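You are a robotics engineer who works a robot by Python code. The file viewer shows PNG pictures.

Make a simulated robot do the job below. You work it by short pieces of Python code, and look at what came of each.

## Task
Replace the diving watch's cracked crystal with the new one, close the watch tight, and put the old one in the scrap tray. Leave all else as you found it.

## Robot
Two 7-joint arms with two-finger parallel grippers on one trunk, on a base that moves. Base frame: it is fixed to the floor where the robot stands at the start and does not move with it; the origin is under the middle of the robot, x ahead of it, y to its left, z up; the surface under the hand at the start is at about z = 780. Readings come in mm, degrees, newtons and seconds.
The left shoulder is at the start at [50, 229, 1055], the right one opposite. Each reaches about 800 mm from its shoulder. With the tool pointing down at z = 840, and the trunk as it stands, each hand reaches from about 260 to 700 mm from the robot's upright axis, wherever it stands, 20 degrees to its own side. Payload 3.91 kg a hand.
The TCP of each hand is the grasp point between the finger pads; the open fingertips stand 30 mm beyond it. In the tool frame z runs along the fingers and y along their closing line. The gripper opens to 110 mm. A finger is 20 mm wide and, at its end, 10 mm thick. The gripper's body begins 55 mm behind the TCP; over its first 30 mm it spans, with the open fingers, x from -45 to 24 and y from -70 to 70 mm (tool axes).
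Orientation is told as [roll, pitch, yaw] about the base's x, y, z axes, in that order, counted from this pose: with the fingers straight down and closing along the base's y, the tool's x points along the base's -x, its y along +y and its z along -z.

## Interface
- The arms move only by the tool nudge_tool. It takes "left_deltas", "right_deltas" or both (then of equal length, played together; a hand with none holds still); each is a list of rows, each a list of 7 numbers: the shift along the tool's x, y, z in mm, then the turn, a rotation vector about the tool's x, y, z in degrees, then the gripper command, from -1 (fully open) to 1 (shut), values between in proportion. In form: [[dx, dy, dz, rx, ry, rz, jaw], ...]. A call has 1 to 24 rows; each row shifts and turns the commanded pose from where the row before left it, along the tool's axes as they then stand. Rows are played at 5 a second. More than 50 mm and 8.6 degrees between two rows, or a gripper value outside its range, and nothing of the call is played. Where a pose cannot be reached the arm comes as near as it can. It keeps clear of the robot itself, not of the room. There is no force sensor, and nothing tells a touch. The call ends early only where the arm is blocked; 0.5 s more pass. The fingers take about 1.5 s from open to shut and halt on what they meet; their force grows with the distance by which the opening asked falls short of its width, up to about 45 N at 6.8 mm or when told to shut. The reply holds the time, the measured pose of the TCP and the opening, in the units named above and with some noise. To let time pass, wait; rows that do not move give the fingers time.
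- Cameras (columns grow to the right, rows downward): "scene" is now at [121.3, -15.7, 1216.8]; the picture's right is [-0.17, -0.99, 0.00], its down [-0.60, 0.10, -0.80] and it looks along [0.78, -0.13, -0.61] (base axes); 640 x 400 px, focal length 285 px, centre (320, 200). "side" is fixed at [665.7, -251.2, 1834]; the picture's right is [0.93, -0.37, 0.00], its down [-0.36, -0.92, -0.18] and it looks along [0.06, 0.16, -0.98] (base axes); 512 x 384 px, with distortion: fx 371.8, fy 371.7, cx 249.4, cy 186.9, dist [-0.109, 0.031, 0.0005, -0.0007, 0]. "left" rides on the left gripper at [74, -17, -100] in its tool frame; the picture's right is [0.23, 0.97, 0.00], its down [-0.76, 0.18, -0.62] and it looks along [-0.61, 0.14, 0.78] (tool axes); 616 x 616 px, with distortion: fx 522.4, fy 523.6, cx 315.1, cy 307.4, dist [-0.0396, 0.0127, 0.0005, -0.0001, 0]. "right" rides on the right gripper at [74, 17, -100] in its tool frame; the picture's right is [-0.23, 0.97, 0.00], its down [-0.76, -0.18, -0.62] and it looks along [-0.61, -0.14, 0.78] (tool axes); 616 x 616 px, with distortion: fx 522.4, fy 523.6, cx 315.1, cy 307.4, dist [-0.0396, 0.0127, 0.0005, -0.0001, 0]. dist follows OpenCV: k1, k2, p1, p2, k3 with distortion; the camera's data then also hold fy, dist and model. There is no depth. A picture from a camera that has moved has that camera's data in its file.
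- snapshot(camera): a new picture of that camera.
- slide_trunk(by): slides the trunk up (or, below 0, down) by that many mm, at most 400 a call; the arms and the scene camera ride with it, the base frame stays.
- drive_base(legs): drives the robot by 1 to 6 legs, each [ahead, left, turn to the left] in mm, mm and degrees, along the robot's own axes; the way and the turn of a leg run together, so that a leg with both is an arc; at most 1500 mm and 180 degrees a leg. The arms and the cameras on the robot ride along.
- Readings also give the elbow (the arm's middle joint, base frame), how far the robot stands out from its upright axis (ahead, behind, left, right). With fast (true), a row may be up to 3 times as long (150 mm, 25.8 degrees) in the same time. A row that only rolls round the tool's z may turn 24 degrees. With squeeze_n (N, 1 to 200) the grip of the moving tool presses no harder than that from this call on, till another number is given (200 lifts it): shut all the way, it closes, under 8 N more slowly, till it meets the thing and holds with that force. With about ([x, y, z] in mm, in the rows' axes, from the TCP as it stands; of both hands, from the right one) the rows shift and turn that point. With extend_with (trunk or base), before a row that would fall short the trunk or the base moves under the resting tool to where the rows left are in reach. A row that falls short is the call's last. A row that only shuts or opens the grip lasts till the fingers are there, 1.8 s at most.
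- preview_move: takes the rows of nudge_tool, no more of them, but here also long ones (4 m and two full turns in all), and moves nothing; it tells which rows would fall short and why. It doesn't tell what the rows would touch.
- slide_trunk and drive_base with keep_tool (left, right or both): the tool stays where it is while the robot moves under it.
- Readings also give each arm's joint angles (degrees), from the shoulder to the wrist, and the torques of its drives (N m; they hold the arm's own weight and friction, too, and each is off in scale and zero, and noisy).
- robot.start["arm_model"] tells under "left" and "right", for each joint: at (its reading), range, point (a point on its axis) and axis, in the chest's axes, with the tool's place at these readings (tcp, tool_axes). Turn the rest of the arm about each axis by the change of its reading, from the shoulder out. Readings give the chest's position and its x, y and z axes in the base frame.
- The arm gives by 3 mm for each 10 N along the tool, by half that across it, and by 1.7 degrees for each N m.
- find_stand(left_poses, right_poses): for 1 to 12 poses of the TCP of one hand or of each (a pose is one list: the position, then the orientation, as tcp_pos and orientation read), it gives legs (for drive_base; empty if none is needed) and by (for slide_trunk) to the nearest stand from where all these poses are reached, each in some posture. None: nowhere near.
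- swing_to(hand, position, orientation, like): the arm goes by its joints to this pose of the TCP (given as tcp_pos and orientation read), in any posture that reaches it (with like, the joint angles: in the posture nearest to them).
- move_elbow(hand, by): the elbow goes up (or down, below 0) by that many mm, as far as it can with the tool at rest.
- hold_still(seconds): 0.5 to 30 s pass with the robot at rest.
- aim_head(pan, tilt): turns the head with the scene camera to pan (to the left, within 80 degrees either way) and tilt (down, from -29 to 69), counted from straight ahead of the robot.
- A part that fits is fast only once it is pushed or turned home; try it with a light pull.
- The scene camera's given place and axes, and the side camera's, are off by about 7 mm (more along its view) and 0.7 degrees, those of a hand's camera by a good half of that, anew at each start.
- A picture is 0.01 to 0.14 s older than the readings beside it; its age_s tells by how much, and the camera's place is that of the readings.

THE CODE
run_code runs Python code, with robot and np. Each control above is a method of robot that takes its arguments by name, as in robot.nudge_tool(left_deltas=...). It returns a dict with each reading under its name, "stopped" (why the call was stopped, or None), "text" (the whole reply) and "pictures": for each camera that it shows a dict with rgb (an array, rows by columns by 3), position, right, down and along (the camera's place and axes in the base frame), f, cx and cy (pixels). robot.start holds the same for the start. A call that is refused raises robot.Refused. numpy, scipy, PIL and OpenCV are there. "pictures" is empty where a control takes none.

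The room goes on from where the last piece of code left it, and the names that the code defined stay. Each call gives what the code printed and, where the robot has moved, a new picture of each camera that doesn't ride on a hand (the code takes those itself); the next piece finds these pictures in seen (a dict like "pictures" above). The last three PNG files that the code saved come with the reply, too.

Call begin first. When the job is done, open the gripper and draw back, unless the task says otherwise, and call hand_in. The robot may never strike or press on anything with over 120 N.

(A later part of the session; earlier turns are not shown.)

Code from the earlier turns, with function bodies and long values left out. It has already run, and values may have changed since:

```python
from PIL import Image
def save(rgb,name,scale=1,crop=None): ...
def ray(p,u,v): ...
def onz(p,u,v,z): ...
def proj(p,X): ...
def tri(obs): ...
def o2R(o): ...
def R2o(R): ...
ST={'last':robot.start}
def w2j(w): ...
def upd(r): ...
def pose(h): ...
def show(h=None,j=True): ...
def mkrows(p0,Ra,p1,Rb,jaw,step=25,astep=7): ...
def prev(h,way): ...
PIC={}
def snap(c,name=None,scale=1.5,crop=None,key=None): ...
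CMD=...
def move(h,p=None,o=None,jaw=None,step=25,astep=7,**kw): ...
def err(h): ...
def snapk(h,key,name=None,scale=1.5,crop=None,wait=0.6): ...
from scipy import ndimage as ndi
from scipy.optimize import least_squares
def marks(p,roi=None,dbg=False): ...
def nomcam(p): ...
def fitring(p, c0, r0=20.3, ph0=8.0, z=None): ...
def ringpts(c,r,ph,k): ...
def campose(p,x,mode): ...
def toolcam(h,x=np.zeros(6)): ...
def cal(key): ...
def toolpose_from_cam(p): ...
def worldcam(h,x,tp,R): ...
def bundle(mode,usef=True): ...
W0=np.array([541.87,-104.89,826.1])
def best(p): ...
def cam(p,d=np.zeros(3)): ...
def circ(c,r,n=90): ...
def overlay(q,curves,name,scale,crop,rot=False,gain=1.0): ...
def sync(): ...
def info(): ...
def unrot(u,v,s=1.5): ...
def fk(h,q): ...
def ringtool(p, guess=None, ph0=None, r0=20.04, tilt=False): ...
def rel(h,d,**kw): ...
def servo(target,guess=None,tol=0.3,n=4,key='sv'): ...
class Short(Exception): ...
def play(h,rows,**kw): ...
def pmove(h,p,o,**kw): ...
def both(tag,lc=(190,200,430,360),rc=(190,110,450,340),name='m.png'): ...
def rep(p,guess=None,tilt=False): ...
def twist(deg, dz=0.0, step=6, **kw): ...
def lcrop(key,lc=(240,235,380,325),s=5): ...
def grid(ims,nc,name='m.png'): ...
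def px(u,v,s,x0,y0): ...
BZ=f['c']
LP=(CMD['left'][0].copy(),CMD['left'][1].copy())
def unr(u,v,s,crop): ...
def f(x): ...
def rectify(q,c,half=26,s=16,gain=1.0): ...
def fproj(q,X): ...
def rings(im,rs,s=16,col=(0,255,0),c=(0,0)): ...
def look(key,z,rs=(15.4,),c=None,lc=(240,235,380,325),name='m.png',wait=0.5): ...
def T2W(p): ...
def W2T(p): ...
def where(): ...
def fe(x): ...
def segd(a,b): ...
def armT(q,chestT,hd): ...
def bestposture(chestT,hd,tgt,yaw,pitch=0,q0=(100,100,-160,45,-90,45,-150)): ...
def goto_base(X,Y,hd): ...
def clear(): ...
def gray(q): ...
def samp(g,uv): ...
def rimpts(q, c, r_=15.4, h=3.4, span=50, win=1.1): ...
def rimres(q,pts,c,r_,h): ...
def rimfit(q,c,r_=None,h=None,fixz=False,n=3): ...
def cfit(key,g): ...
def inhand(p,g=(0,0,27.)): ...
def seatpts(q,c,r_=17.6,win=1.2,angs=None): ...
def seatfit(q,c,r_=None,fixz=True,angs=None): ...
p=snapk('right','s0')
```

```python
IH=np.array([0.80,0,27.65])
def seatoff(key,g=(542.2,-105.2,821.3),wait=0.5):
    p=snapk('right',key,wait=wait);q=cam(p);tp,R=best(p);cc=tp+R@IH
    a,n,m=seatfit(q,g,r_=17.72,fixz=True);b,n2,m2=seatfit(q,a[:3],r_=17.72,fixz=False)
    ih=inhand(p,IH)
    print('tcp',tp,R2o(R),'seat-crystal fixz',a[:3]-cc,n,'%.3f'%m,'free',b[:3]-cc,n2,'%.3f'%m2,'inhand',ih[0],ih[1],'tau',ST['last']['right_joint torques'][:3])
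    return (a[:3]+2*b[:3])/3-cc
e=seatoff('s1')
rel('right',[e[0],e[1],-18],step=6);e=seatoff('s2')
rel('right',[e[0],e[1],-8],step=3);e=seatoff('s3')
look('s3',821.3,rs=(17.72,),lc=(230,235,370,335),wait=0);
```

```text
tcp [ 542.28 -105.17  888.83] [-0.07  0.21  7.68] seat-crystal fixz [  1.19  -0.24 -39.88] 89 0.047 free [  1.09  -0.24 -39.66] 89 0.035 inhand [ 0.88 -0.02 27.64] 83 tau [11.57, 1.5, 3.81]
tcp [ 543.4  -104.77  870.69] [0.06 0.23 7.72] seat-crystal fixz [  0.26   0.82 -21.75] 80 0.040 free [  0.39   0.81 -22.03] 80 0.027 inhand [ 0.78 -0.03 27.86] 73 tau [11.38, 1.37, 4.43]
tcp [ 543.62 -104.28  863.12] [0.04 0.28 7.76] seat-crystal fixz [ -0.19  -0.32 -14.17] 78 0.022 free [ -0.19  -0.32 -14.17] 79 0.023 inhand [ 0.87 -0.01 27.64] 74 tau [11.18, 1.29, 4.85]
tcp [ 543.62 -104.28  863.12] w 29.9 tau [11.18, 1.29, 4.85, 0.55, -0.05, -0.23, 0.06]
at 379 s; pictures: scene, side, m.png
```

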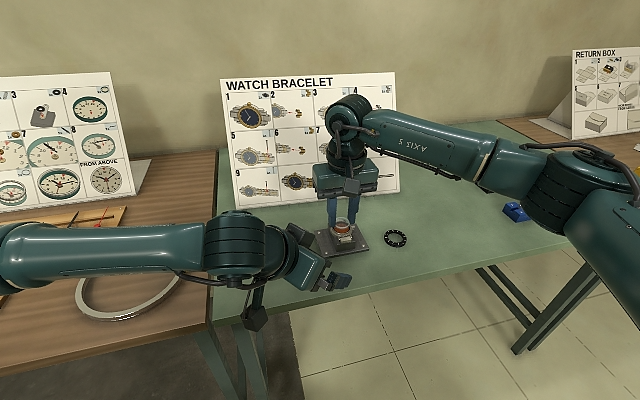

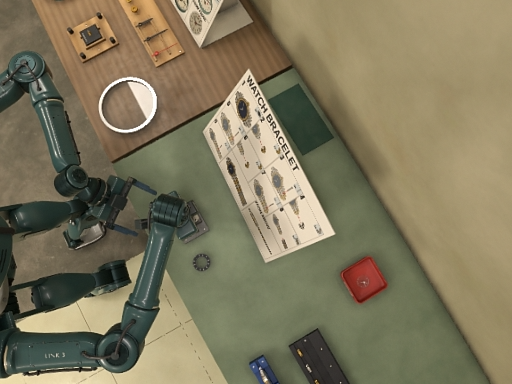

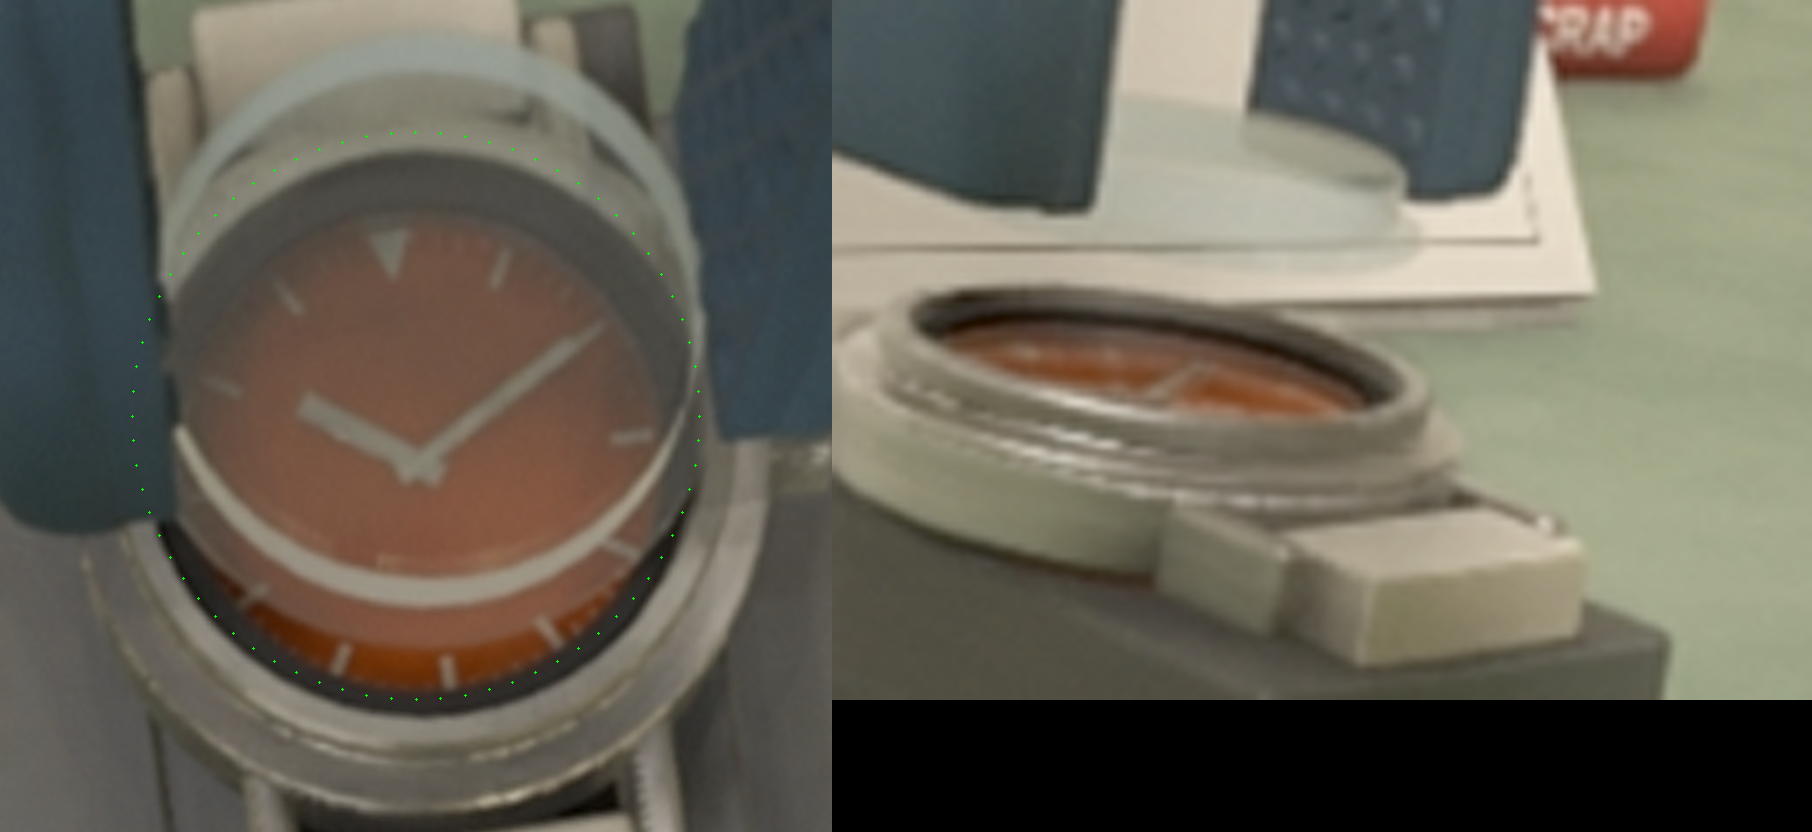

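```python
rel('right',[-0.1,-0.2,-4],step=2);e=seatoff('s4')
rel('right',[e[0]*0.7,e[1]*0.7,-2.2],step=1.2);e=seatoff('s5')
look('s5',821.3,rs=(17.72,),lc=(230,235,370,335),wait=0);
```

```text
tcp [ 543.31 -104.03  859.9 ] [-0.    0.23  7.72] seat-crystal fixz [  0.17  -0.29 -10.96] 74 0.082 free [ -0.18  -0.32 -10.31] 73 0.031 inhand [ 0.84 -0.05 27.71] 84 tau [11.25, 1.35, 4.74]
tcp [ 543.78 -104.47  857.55] [0.02 0.31 7.71] seat-crystal fixz [-0.65 -0.15 -8.6 ] 72 0.050 free [-0.82 -0.14 -8.25] 71 0.033 inhand [ 0.82 -0.02 27.75] 84 tau [11.51, 1.51, 4.11]
tcp [ 543.78 -104.47  857.55] w 29.9 tau [11.51, 1.51, 4.11, 0.57, -0.08, -0.17, 0.12]
at 382 s; pictures: scene, side, m.png
```

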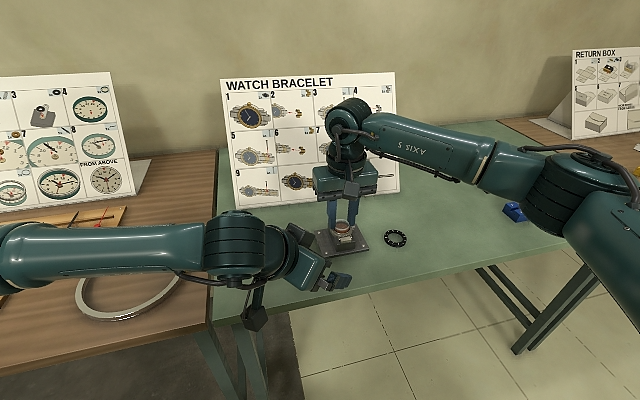

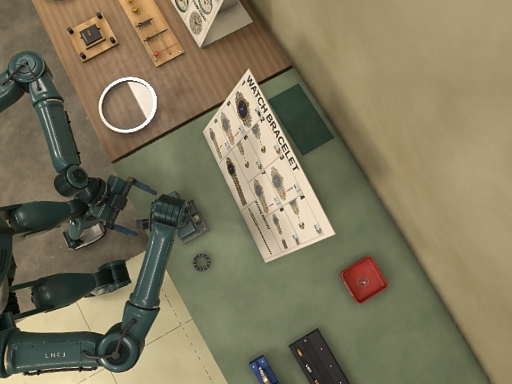

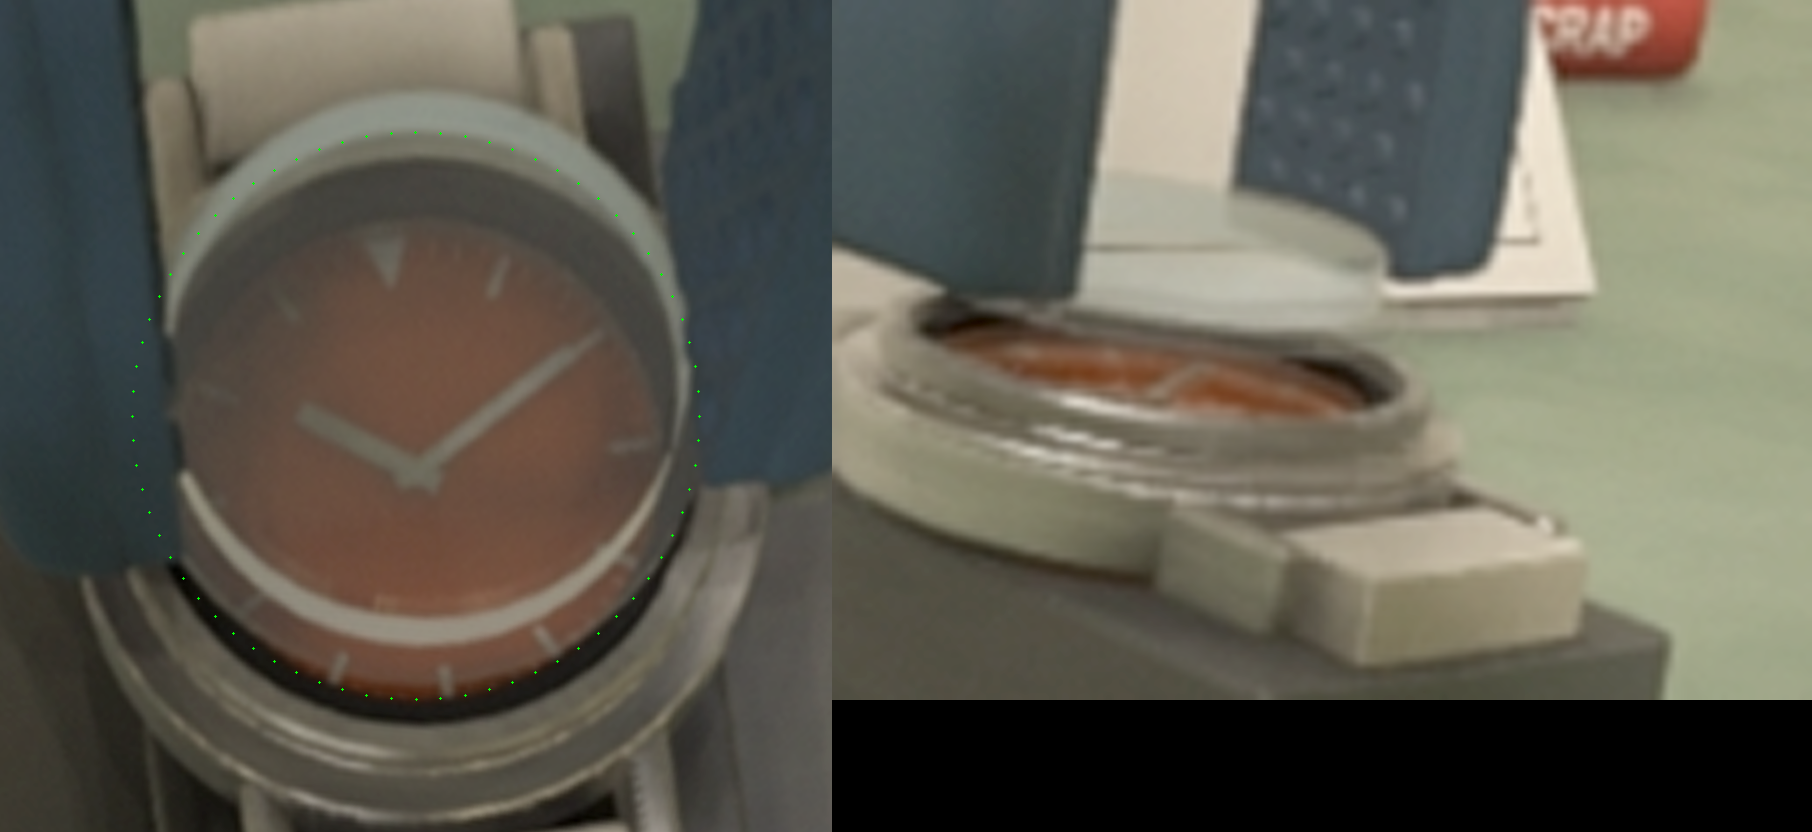

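```python
rel('right',[-0.6,-0.1,-1.0],step=1.2);e=seatoff('s6')
look('s6',821.3,rs=(17.72,),lc=(230,235,370,335),wait=0);
```

```text
tcp [ 543.12 -105.07  855.69] [0.04 0.32 7.61] seat-crystal fixz [-0.04 -0.15 -6.74] 63 0.084 free [ 0.46 -0.23 -7.99] 67 0.050 inhand [ 0.77 -0.02 27.85] 84 tau [11.54, 1.63, 4.34]
tcp [ 543.12 -105.07  855.69] w 29.9 tau [11.54, 1.63, 4.34, 0.23, -0.03, -0.07, -0.07]
at 383 s; pictures: scene, side, m.png
```

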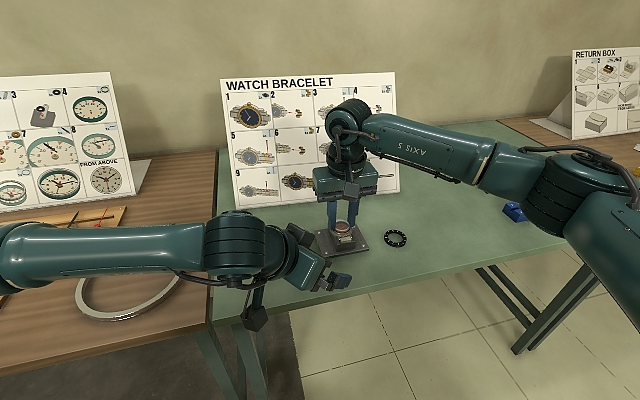

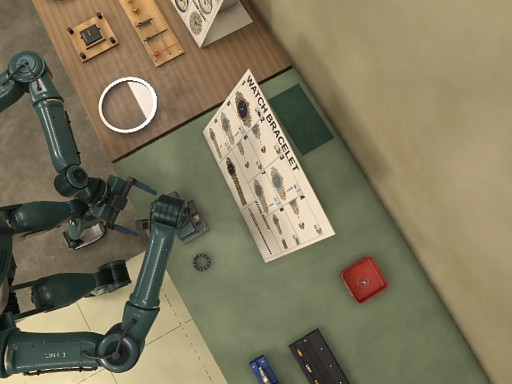

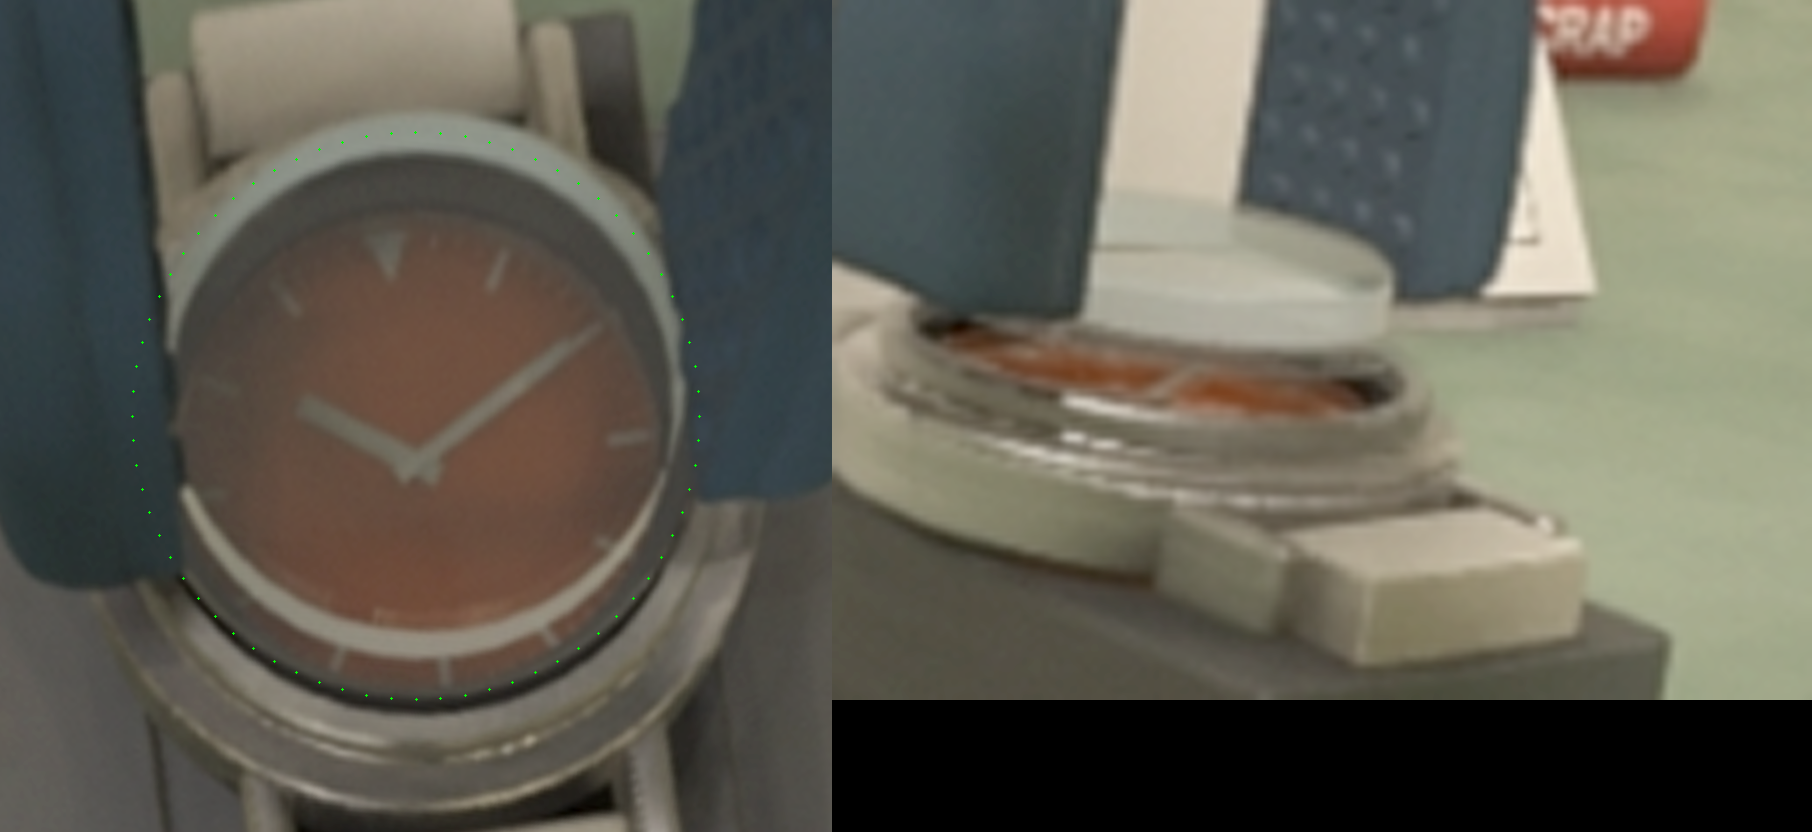

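```python
NEAR=np.arange(120,256,3)
def nearoff(key):
    p=snapk('right',key);q=cam(p);tp,R=best(p);cc=tp+R@IH
    a,n,m=seatfit(q,[cc[0],cc[1],821.3],r_=17.72,fixz=True,angs=NEAR)
    print('tcp',tp,'seat-crystal',a[:3]-cc,n,'%.3f'%m,'inhand',inhand(p,IH)[0],'tau',ST['last']['right_joint torques'])
nearoff('s6')
rel('right',[0,0,-1.6],step=0.8);nearoff('s7');a=look('s7',821.3,rs=(17.72,),lc=(230,235,370,335),wait=0,name=None)
rel('right',[0,0,-1.6],step=0.8);nearoff('s8');b=look('s8',821.3,rs=(17.72,),lc=(230,235,370,335),wait=0,name=None)
grid([a,b],1)
```

```text
tcp [ 543.12 -105.02  855.69] seat-crystal [-0.05 -0.17 -6.74] 45 0.026 inhand [ 0.79 -0.01 27.83] tau [11.77, 0.67, 4.91, -0.14, -0.11, -0.08, -0.01]
tcp [ 542.31 -104.91  855.18] seat-crystal [ 0.16 -0.24 -6.23] 43 0.023 inhand [ 0.79 -0.02 27.82] tau [11.42, 0.82, 4.08, 0.43, -0.08, -0.15, 0.11]
tcp [ 542.31 -104.91  855.18] w 29.9 tau [11.42, 0.82, 4.08, 0.43, -0.08, -0.15, 0.11]
tcp [ 543.2  -103.28  852.52] seat-crystal [-0.16 -0.43 -3.57] 43 0.050 inhand [ 0.79 -0.01 27.82] tau [11.14, 0.64, 4.54, 0.84, -0.05, -0.16, 0.15]
tcp [ 543.2  -103.28  852.52] w 29.9 tau [11.14, 0.64, 4.54, 0.84, -0.05, -0.16, 0.15]
at 386 s; pictures: scene, side, m.png
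```

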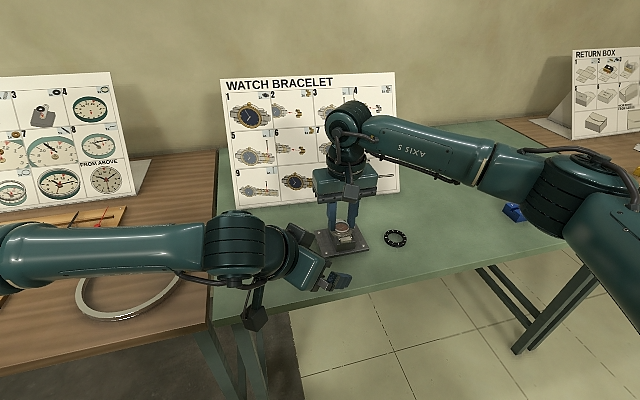

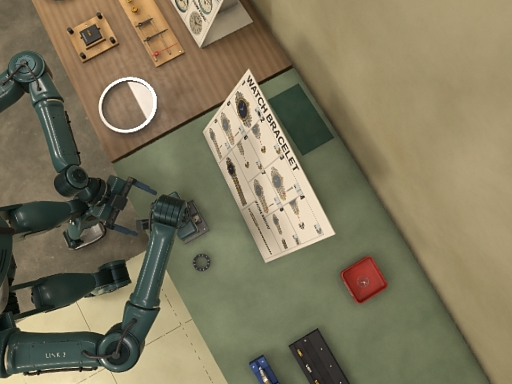

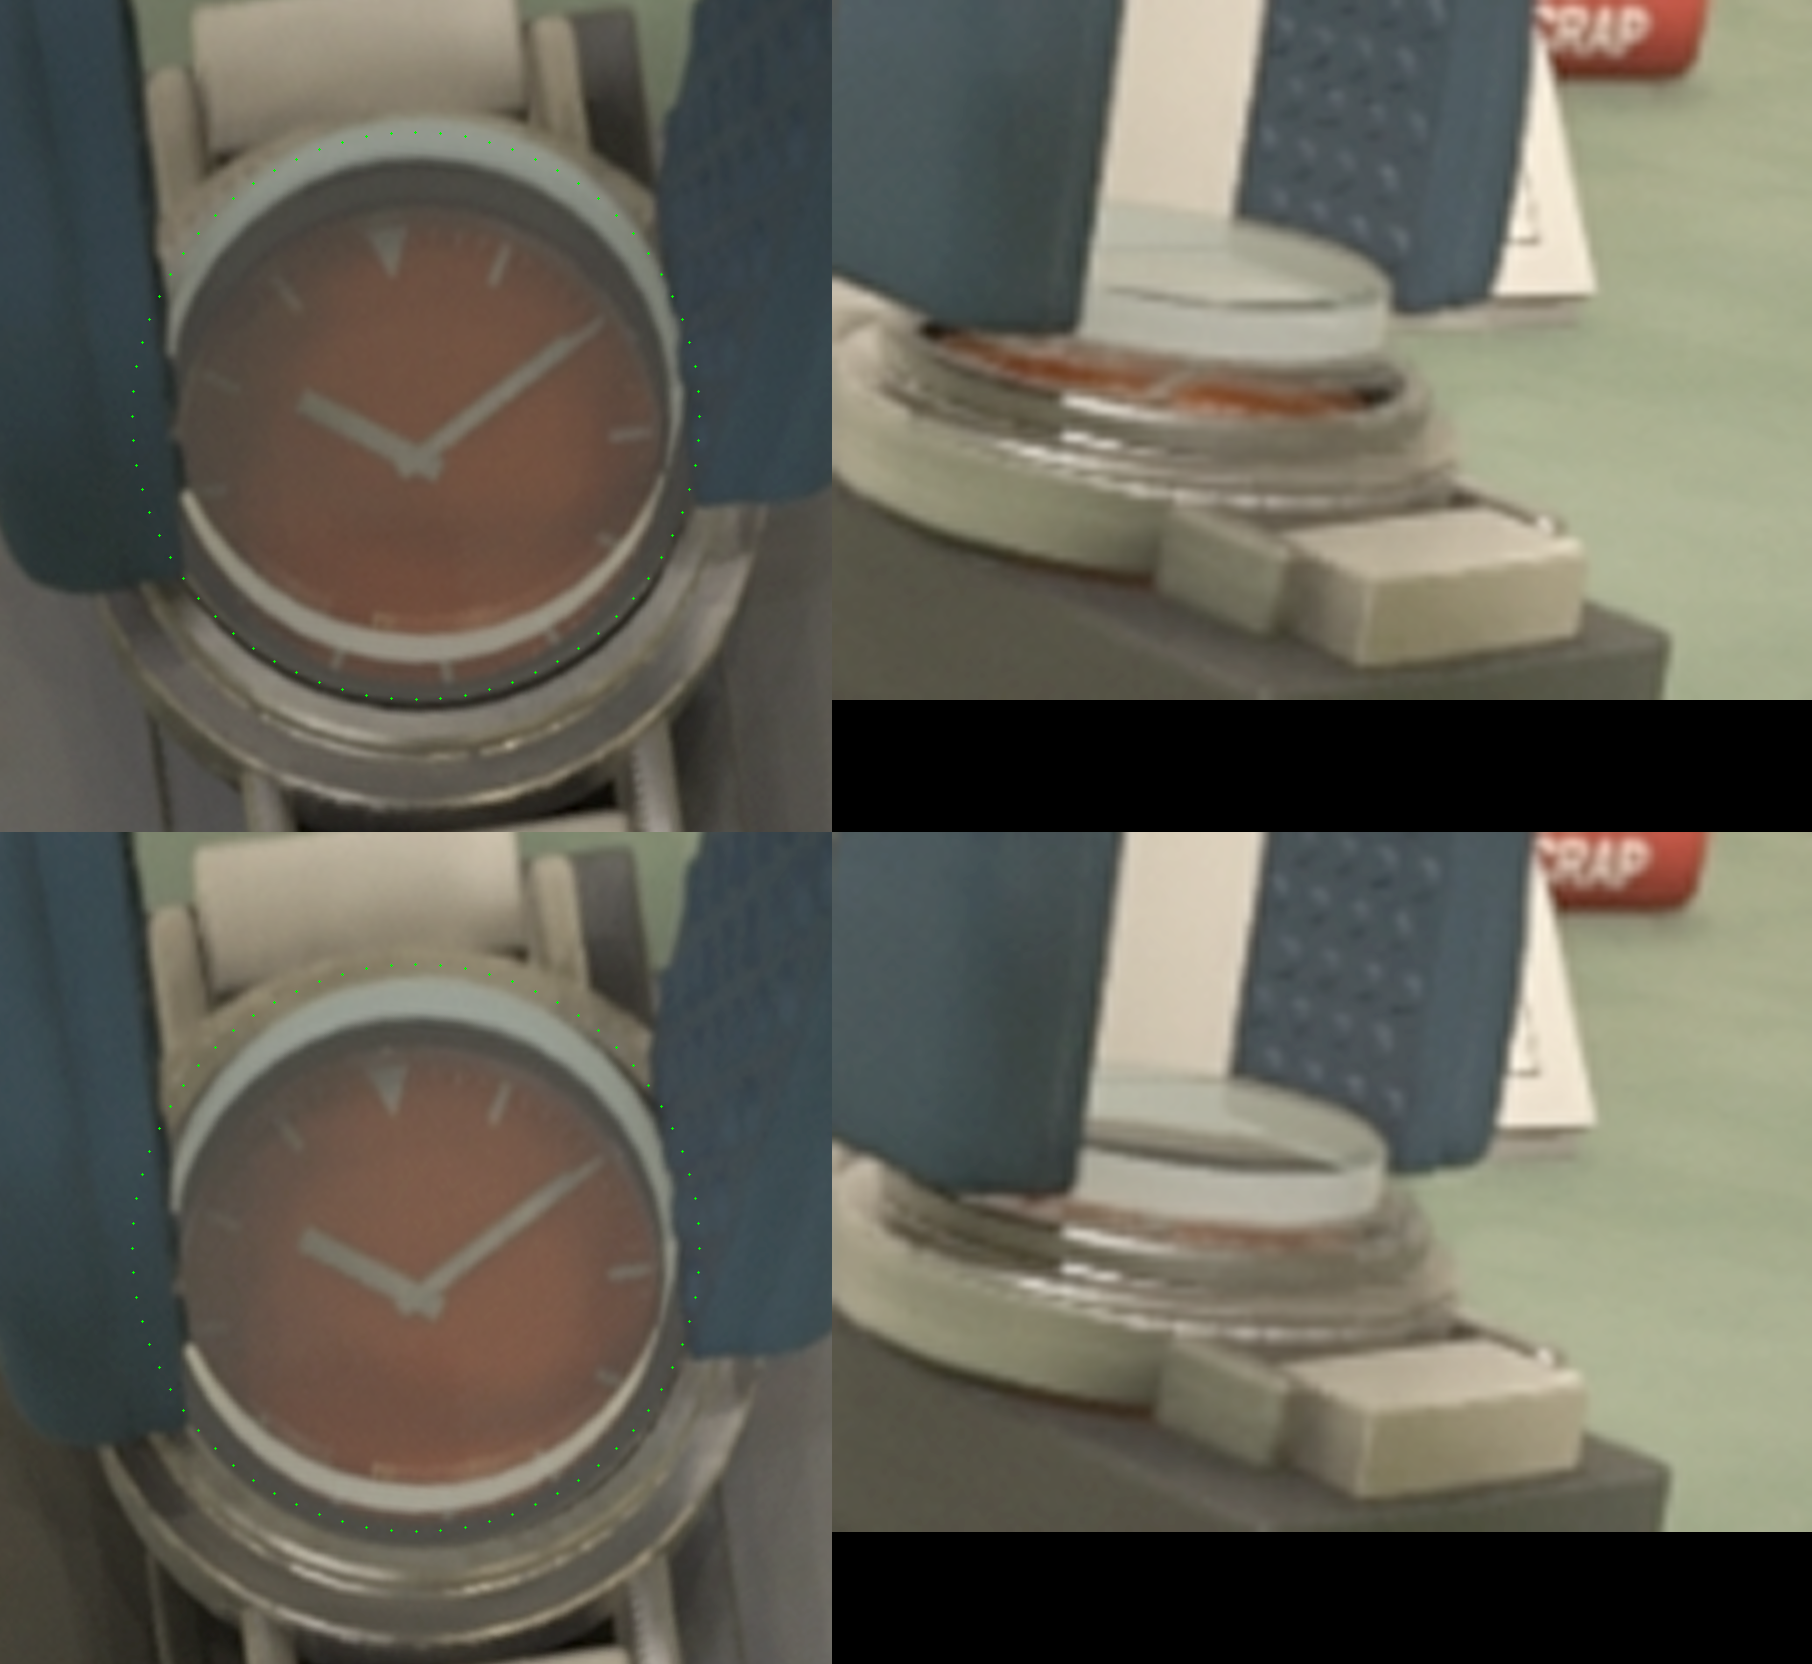

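```python
rel('right',[0,-0.1,-1.2],step=0.6);nearoff('s9');a=look('s9',821.3,rs=(17.72,),lc=(230,235,370,335),wait=0,name=None)
rel('right',[0,0,0.5])
play('right',[[0,0,0,0,0,0,w2j(44)]]);b=look('s10',821.3,rs=(17.72,),lc=(230,235,370,335),name=None)
grid([a,b],1)
```

```text
tcp [ 543.6  -104.08  852.01] seat-crystal [-0.02 -0.22 -3.07] 41 0.036 inhand [ 0.77 -0.04 27.91] tau [10.94, 0.84, 4.33, 0.42, -0.05, -0.23, 0.01]
tcp [ 543.6  -104.08  852.01] w 29.9 tau [10.94, 0.84, 4.33, 0.42, -0.05, -0.23, 0.01]
tcp [ 542.63 -105.27  852.85] w 43.8 tau [11.39, 0.42, 4.26, 0.58, -0.01, -0.09, 0.15]
at 389 s; pictures: scene, side, m.png
```

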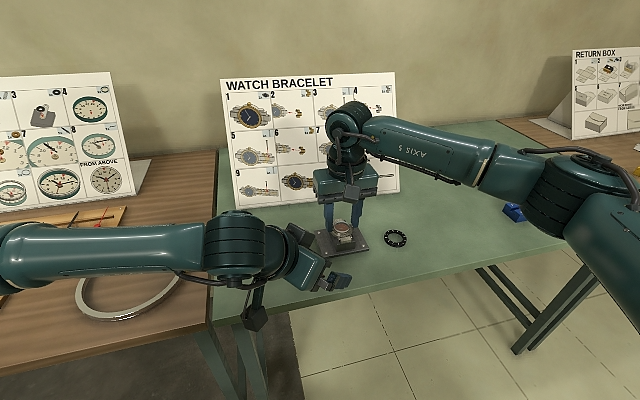

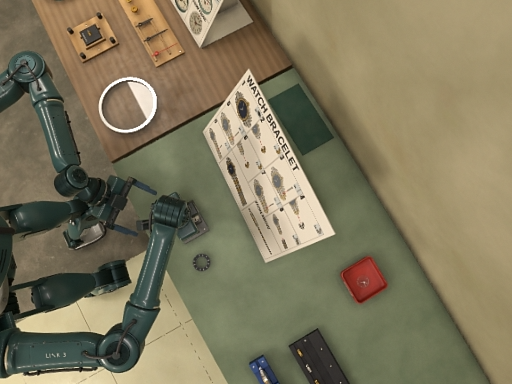

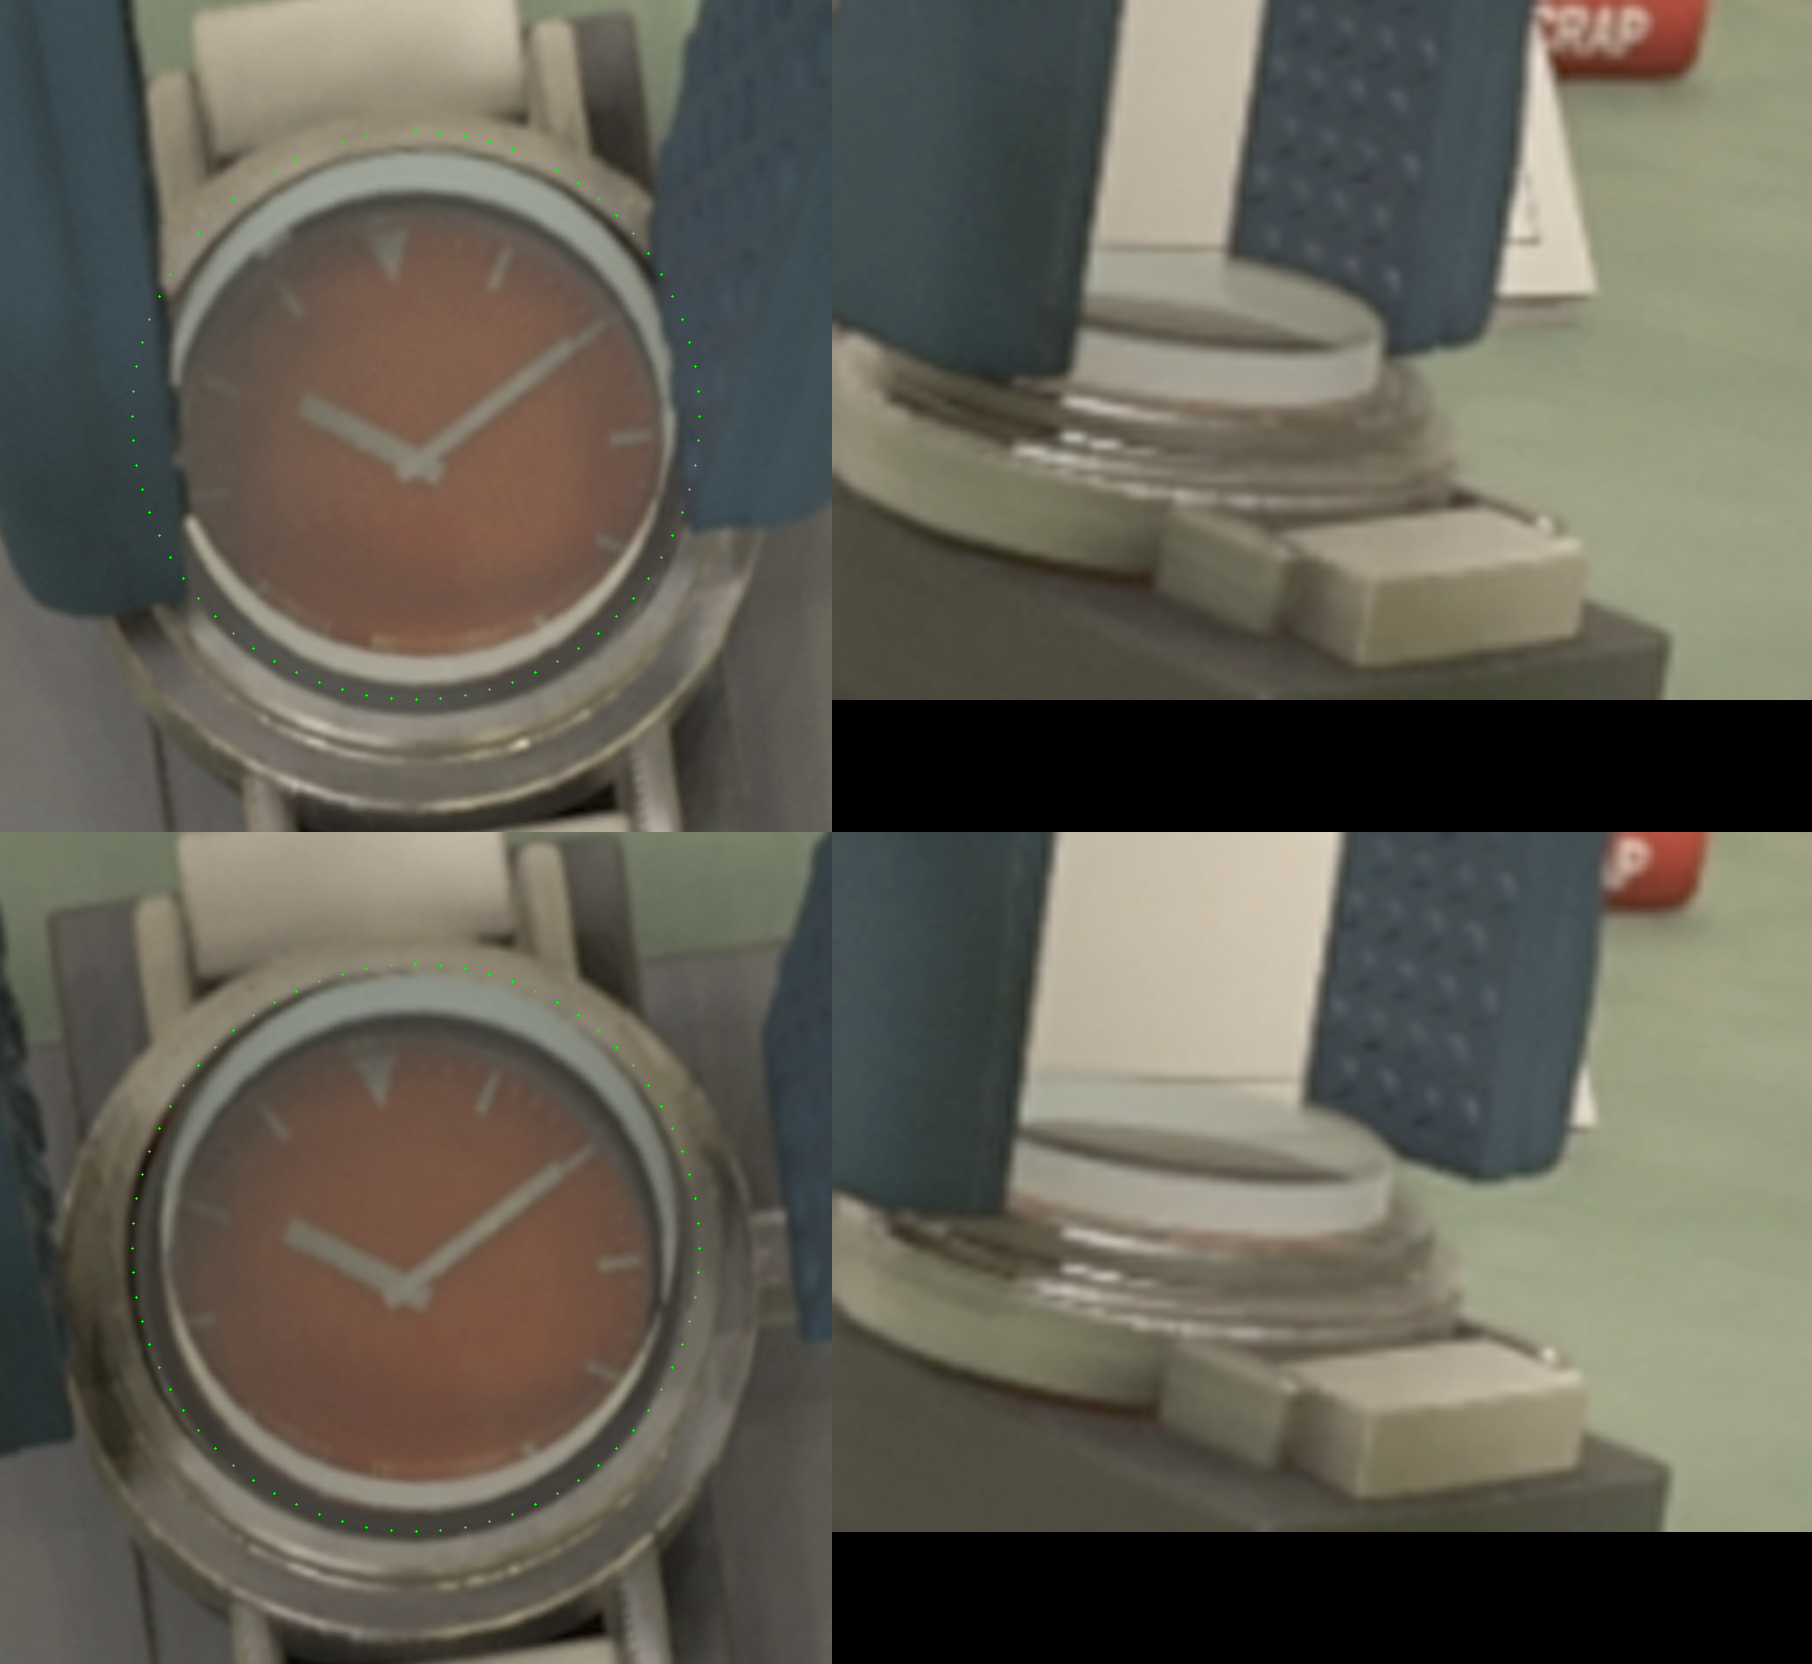

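```python
rel('right',[0,0,11],step=4);p=snapk('right','s11');q=cam(p)
print('crystal',rimfit(q,[542.5,-105,825.1],fixz=True),'seat',seatfit(q,[542.5,-105,821.3]))
rel('right',[0,0,40]);pmove('right',[560,-220,920],[0,0,8],jaw=w2j(62))
pmove('left',[520,-95,852],[0,-45,-45]);p=snapk('left','lref2')
ims=[]
for k in ('lref1','lref2'):
    u,v=proj(cam(PIC[k]),W0-[0,0,5])[0].astype(int);ims.append(overlay(cam(PIC[k]),[],None,7,(u-110,v-55,u+110,v+55),True,1.1))
grid(ims,1);pmove('left',LP[0],LP[1])
```

```text
crystal (array([ 541.3 , -104.65,  825.1 ,   15.48,    3.55]), 84, 0.04506416300213889) seat (array([ 541.7 , -104.29,  821.3 ,   17.82]), 90, 0.04862409262759115)
at 396 s; pictures: scene, side, m.png
```

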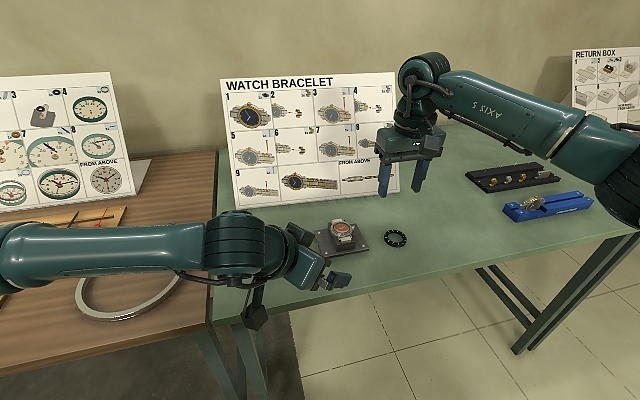

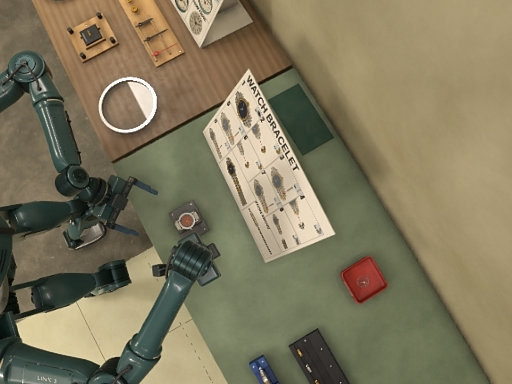

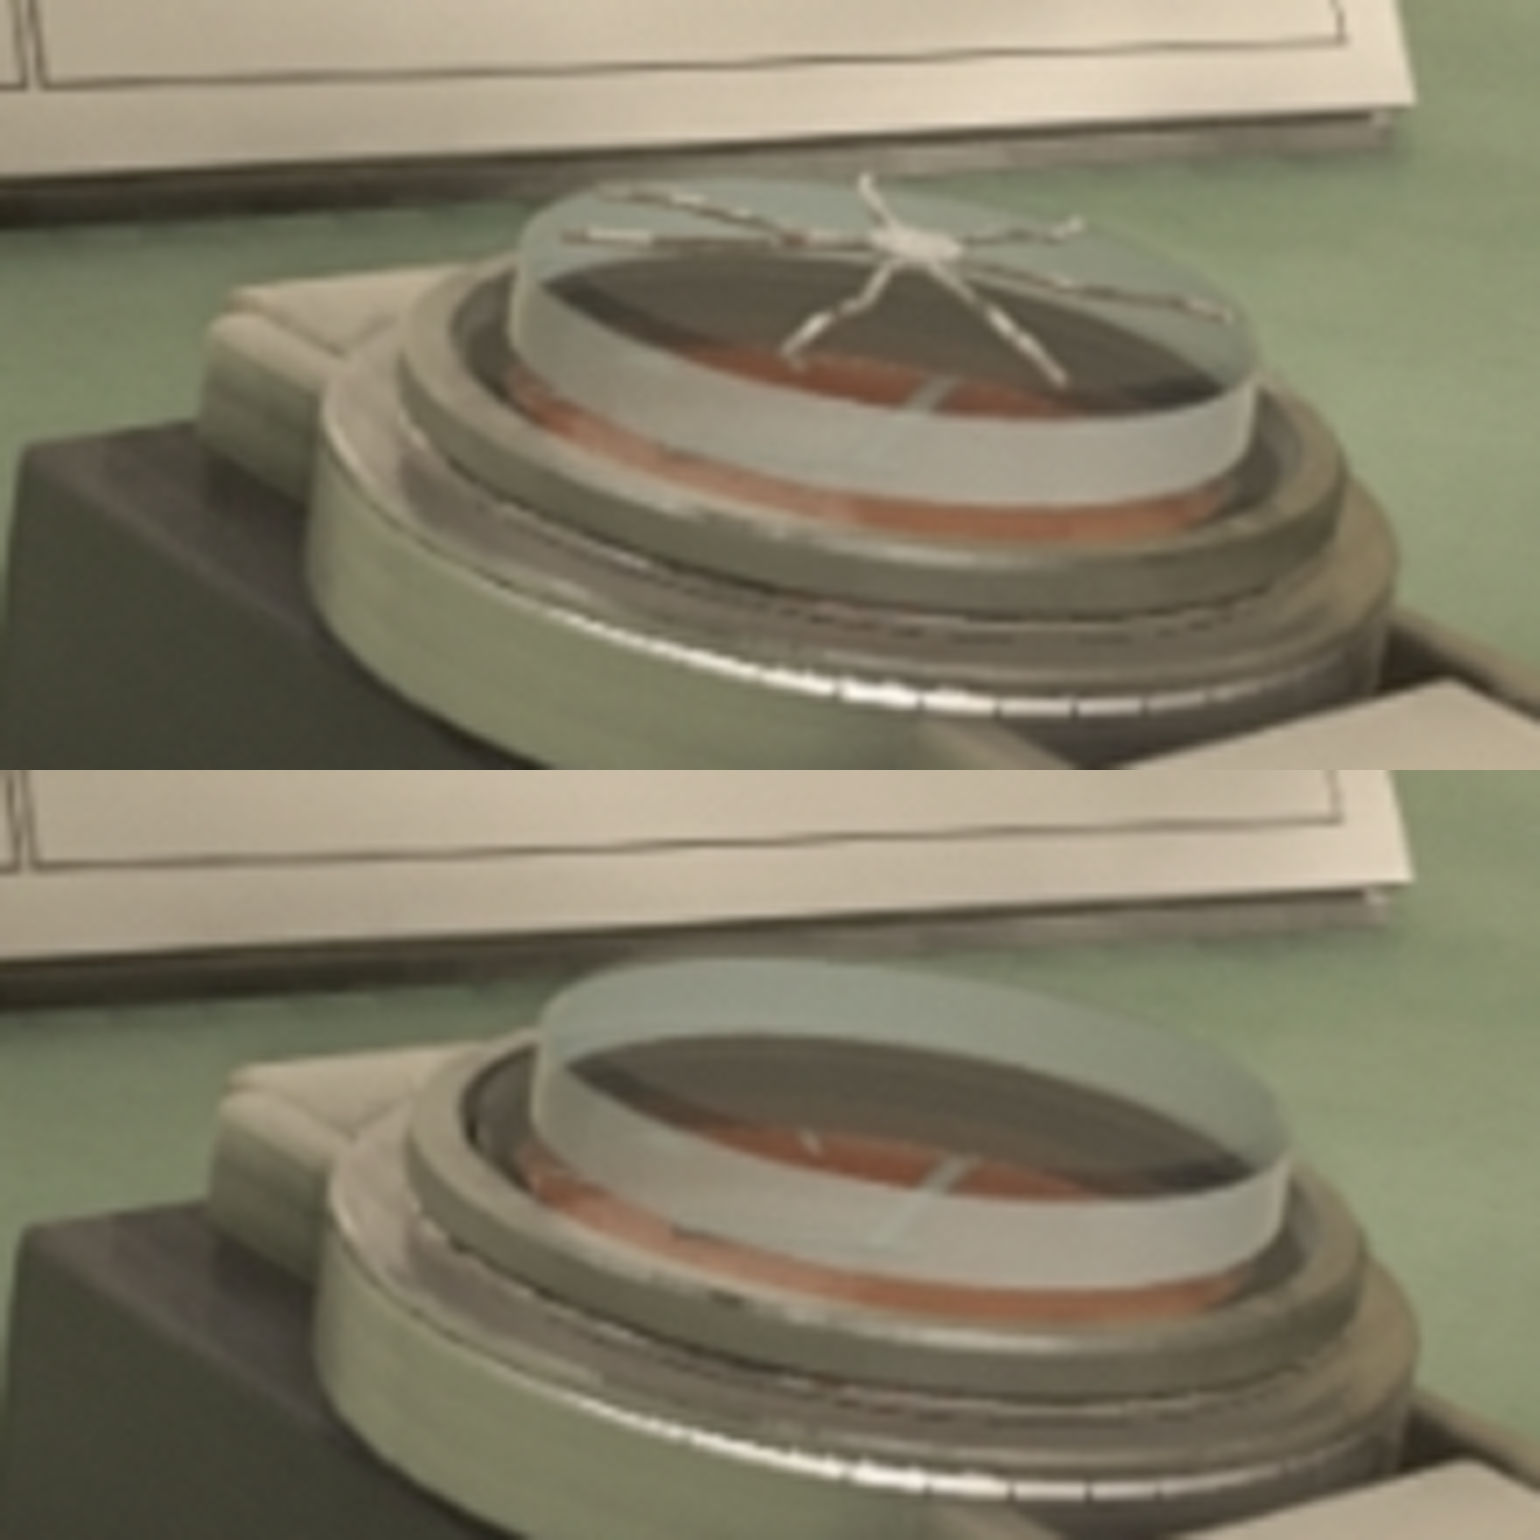

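```python
pmove('right',[535,-223.5,850],[0,0,8]);p=snapk('right','bz0');f=rep(p,BZ);q=cam(p)
Image.fromarray(rings(rectify(q,f['c'],gain=1.8),[15.5,16])).save('o1.png')
pmove('right',[535,-223.5,895],None);pmove('right',[541.8,-104.6,890],[0,0,-48],jaw=w2j(42));pmove('right',[541.8,-104.6,862],None,step=8)
def both_c(key,wait=0.5):
    p=snapk('right',key,wait=wait);q=cam(p);tp,R=best(p)
    c,n,m=rimfit(q,[541.8,-104.8,825.1],r_=15.5,h=3.6,fixz=True);c,n,m=rimfit(q,c[:3],r_=15.5,h=3.6)
    yaw=R2o(R)[2];s_,n2,m2=seatfit(q,[c[0],c[1],c[2]-3.8],r_=17.85,fixz=True,angs=yaw+180-13+np.arange(-100,101,3))
    print('tcp',tp,'crystal in tool',R.T@(c[:3]-tp),n,'%.3f'%m,'seat in tool',R.T@(s_[:3]-tp),n2,'%.3f'%m2,'crystal-seat world',(c[:3]-s_[:3])[:2],'w',p['w'])
    return c[:3]-tp,s_[:3]-tp,R
oc,os_,R=both_c('z0')
look('z0',825.1,rs=(15.5,),lc=(230,235,370,335),wait=0);
```

```text
yaw 7.6 w 62.0 tau7 0.09 q7 -144.7 t [-1.56  0.47 63.05] c [ 534.47 -223.46  786.93] ph -2.42 n 12 rms 0.07 []
tcp [ 541.64 -103.68  859.87] crystal in tool [-1.06 -1.01 35.63] 70 0.027 seat in tool [-0.94 -0.49 39.43] 67 0.058 crystal-seat world [-0.32 -0.44] w 44.5
tcp [ 541.64 -103.68  859.87] w 44.5 tau [11.69, 0.08, 4.41, 0.54, 0.0, -0.17, 0.06]
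at 403 s; pictures: scene, side, o1.png, m.png
```

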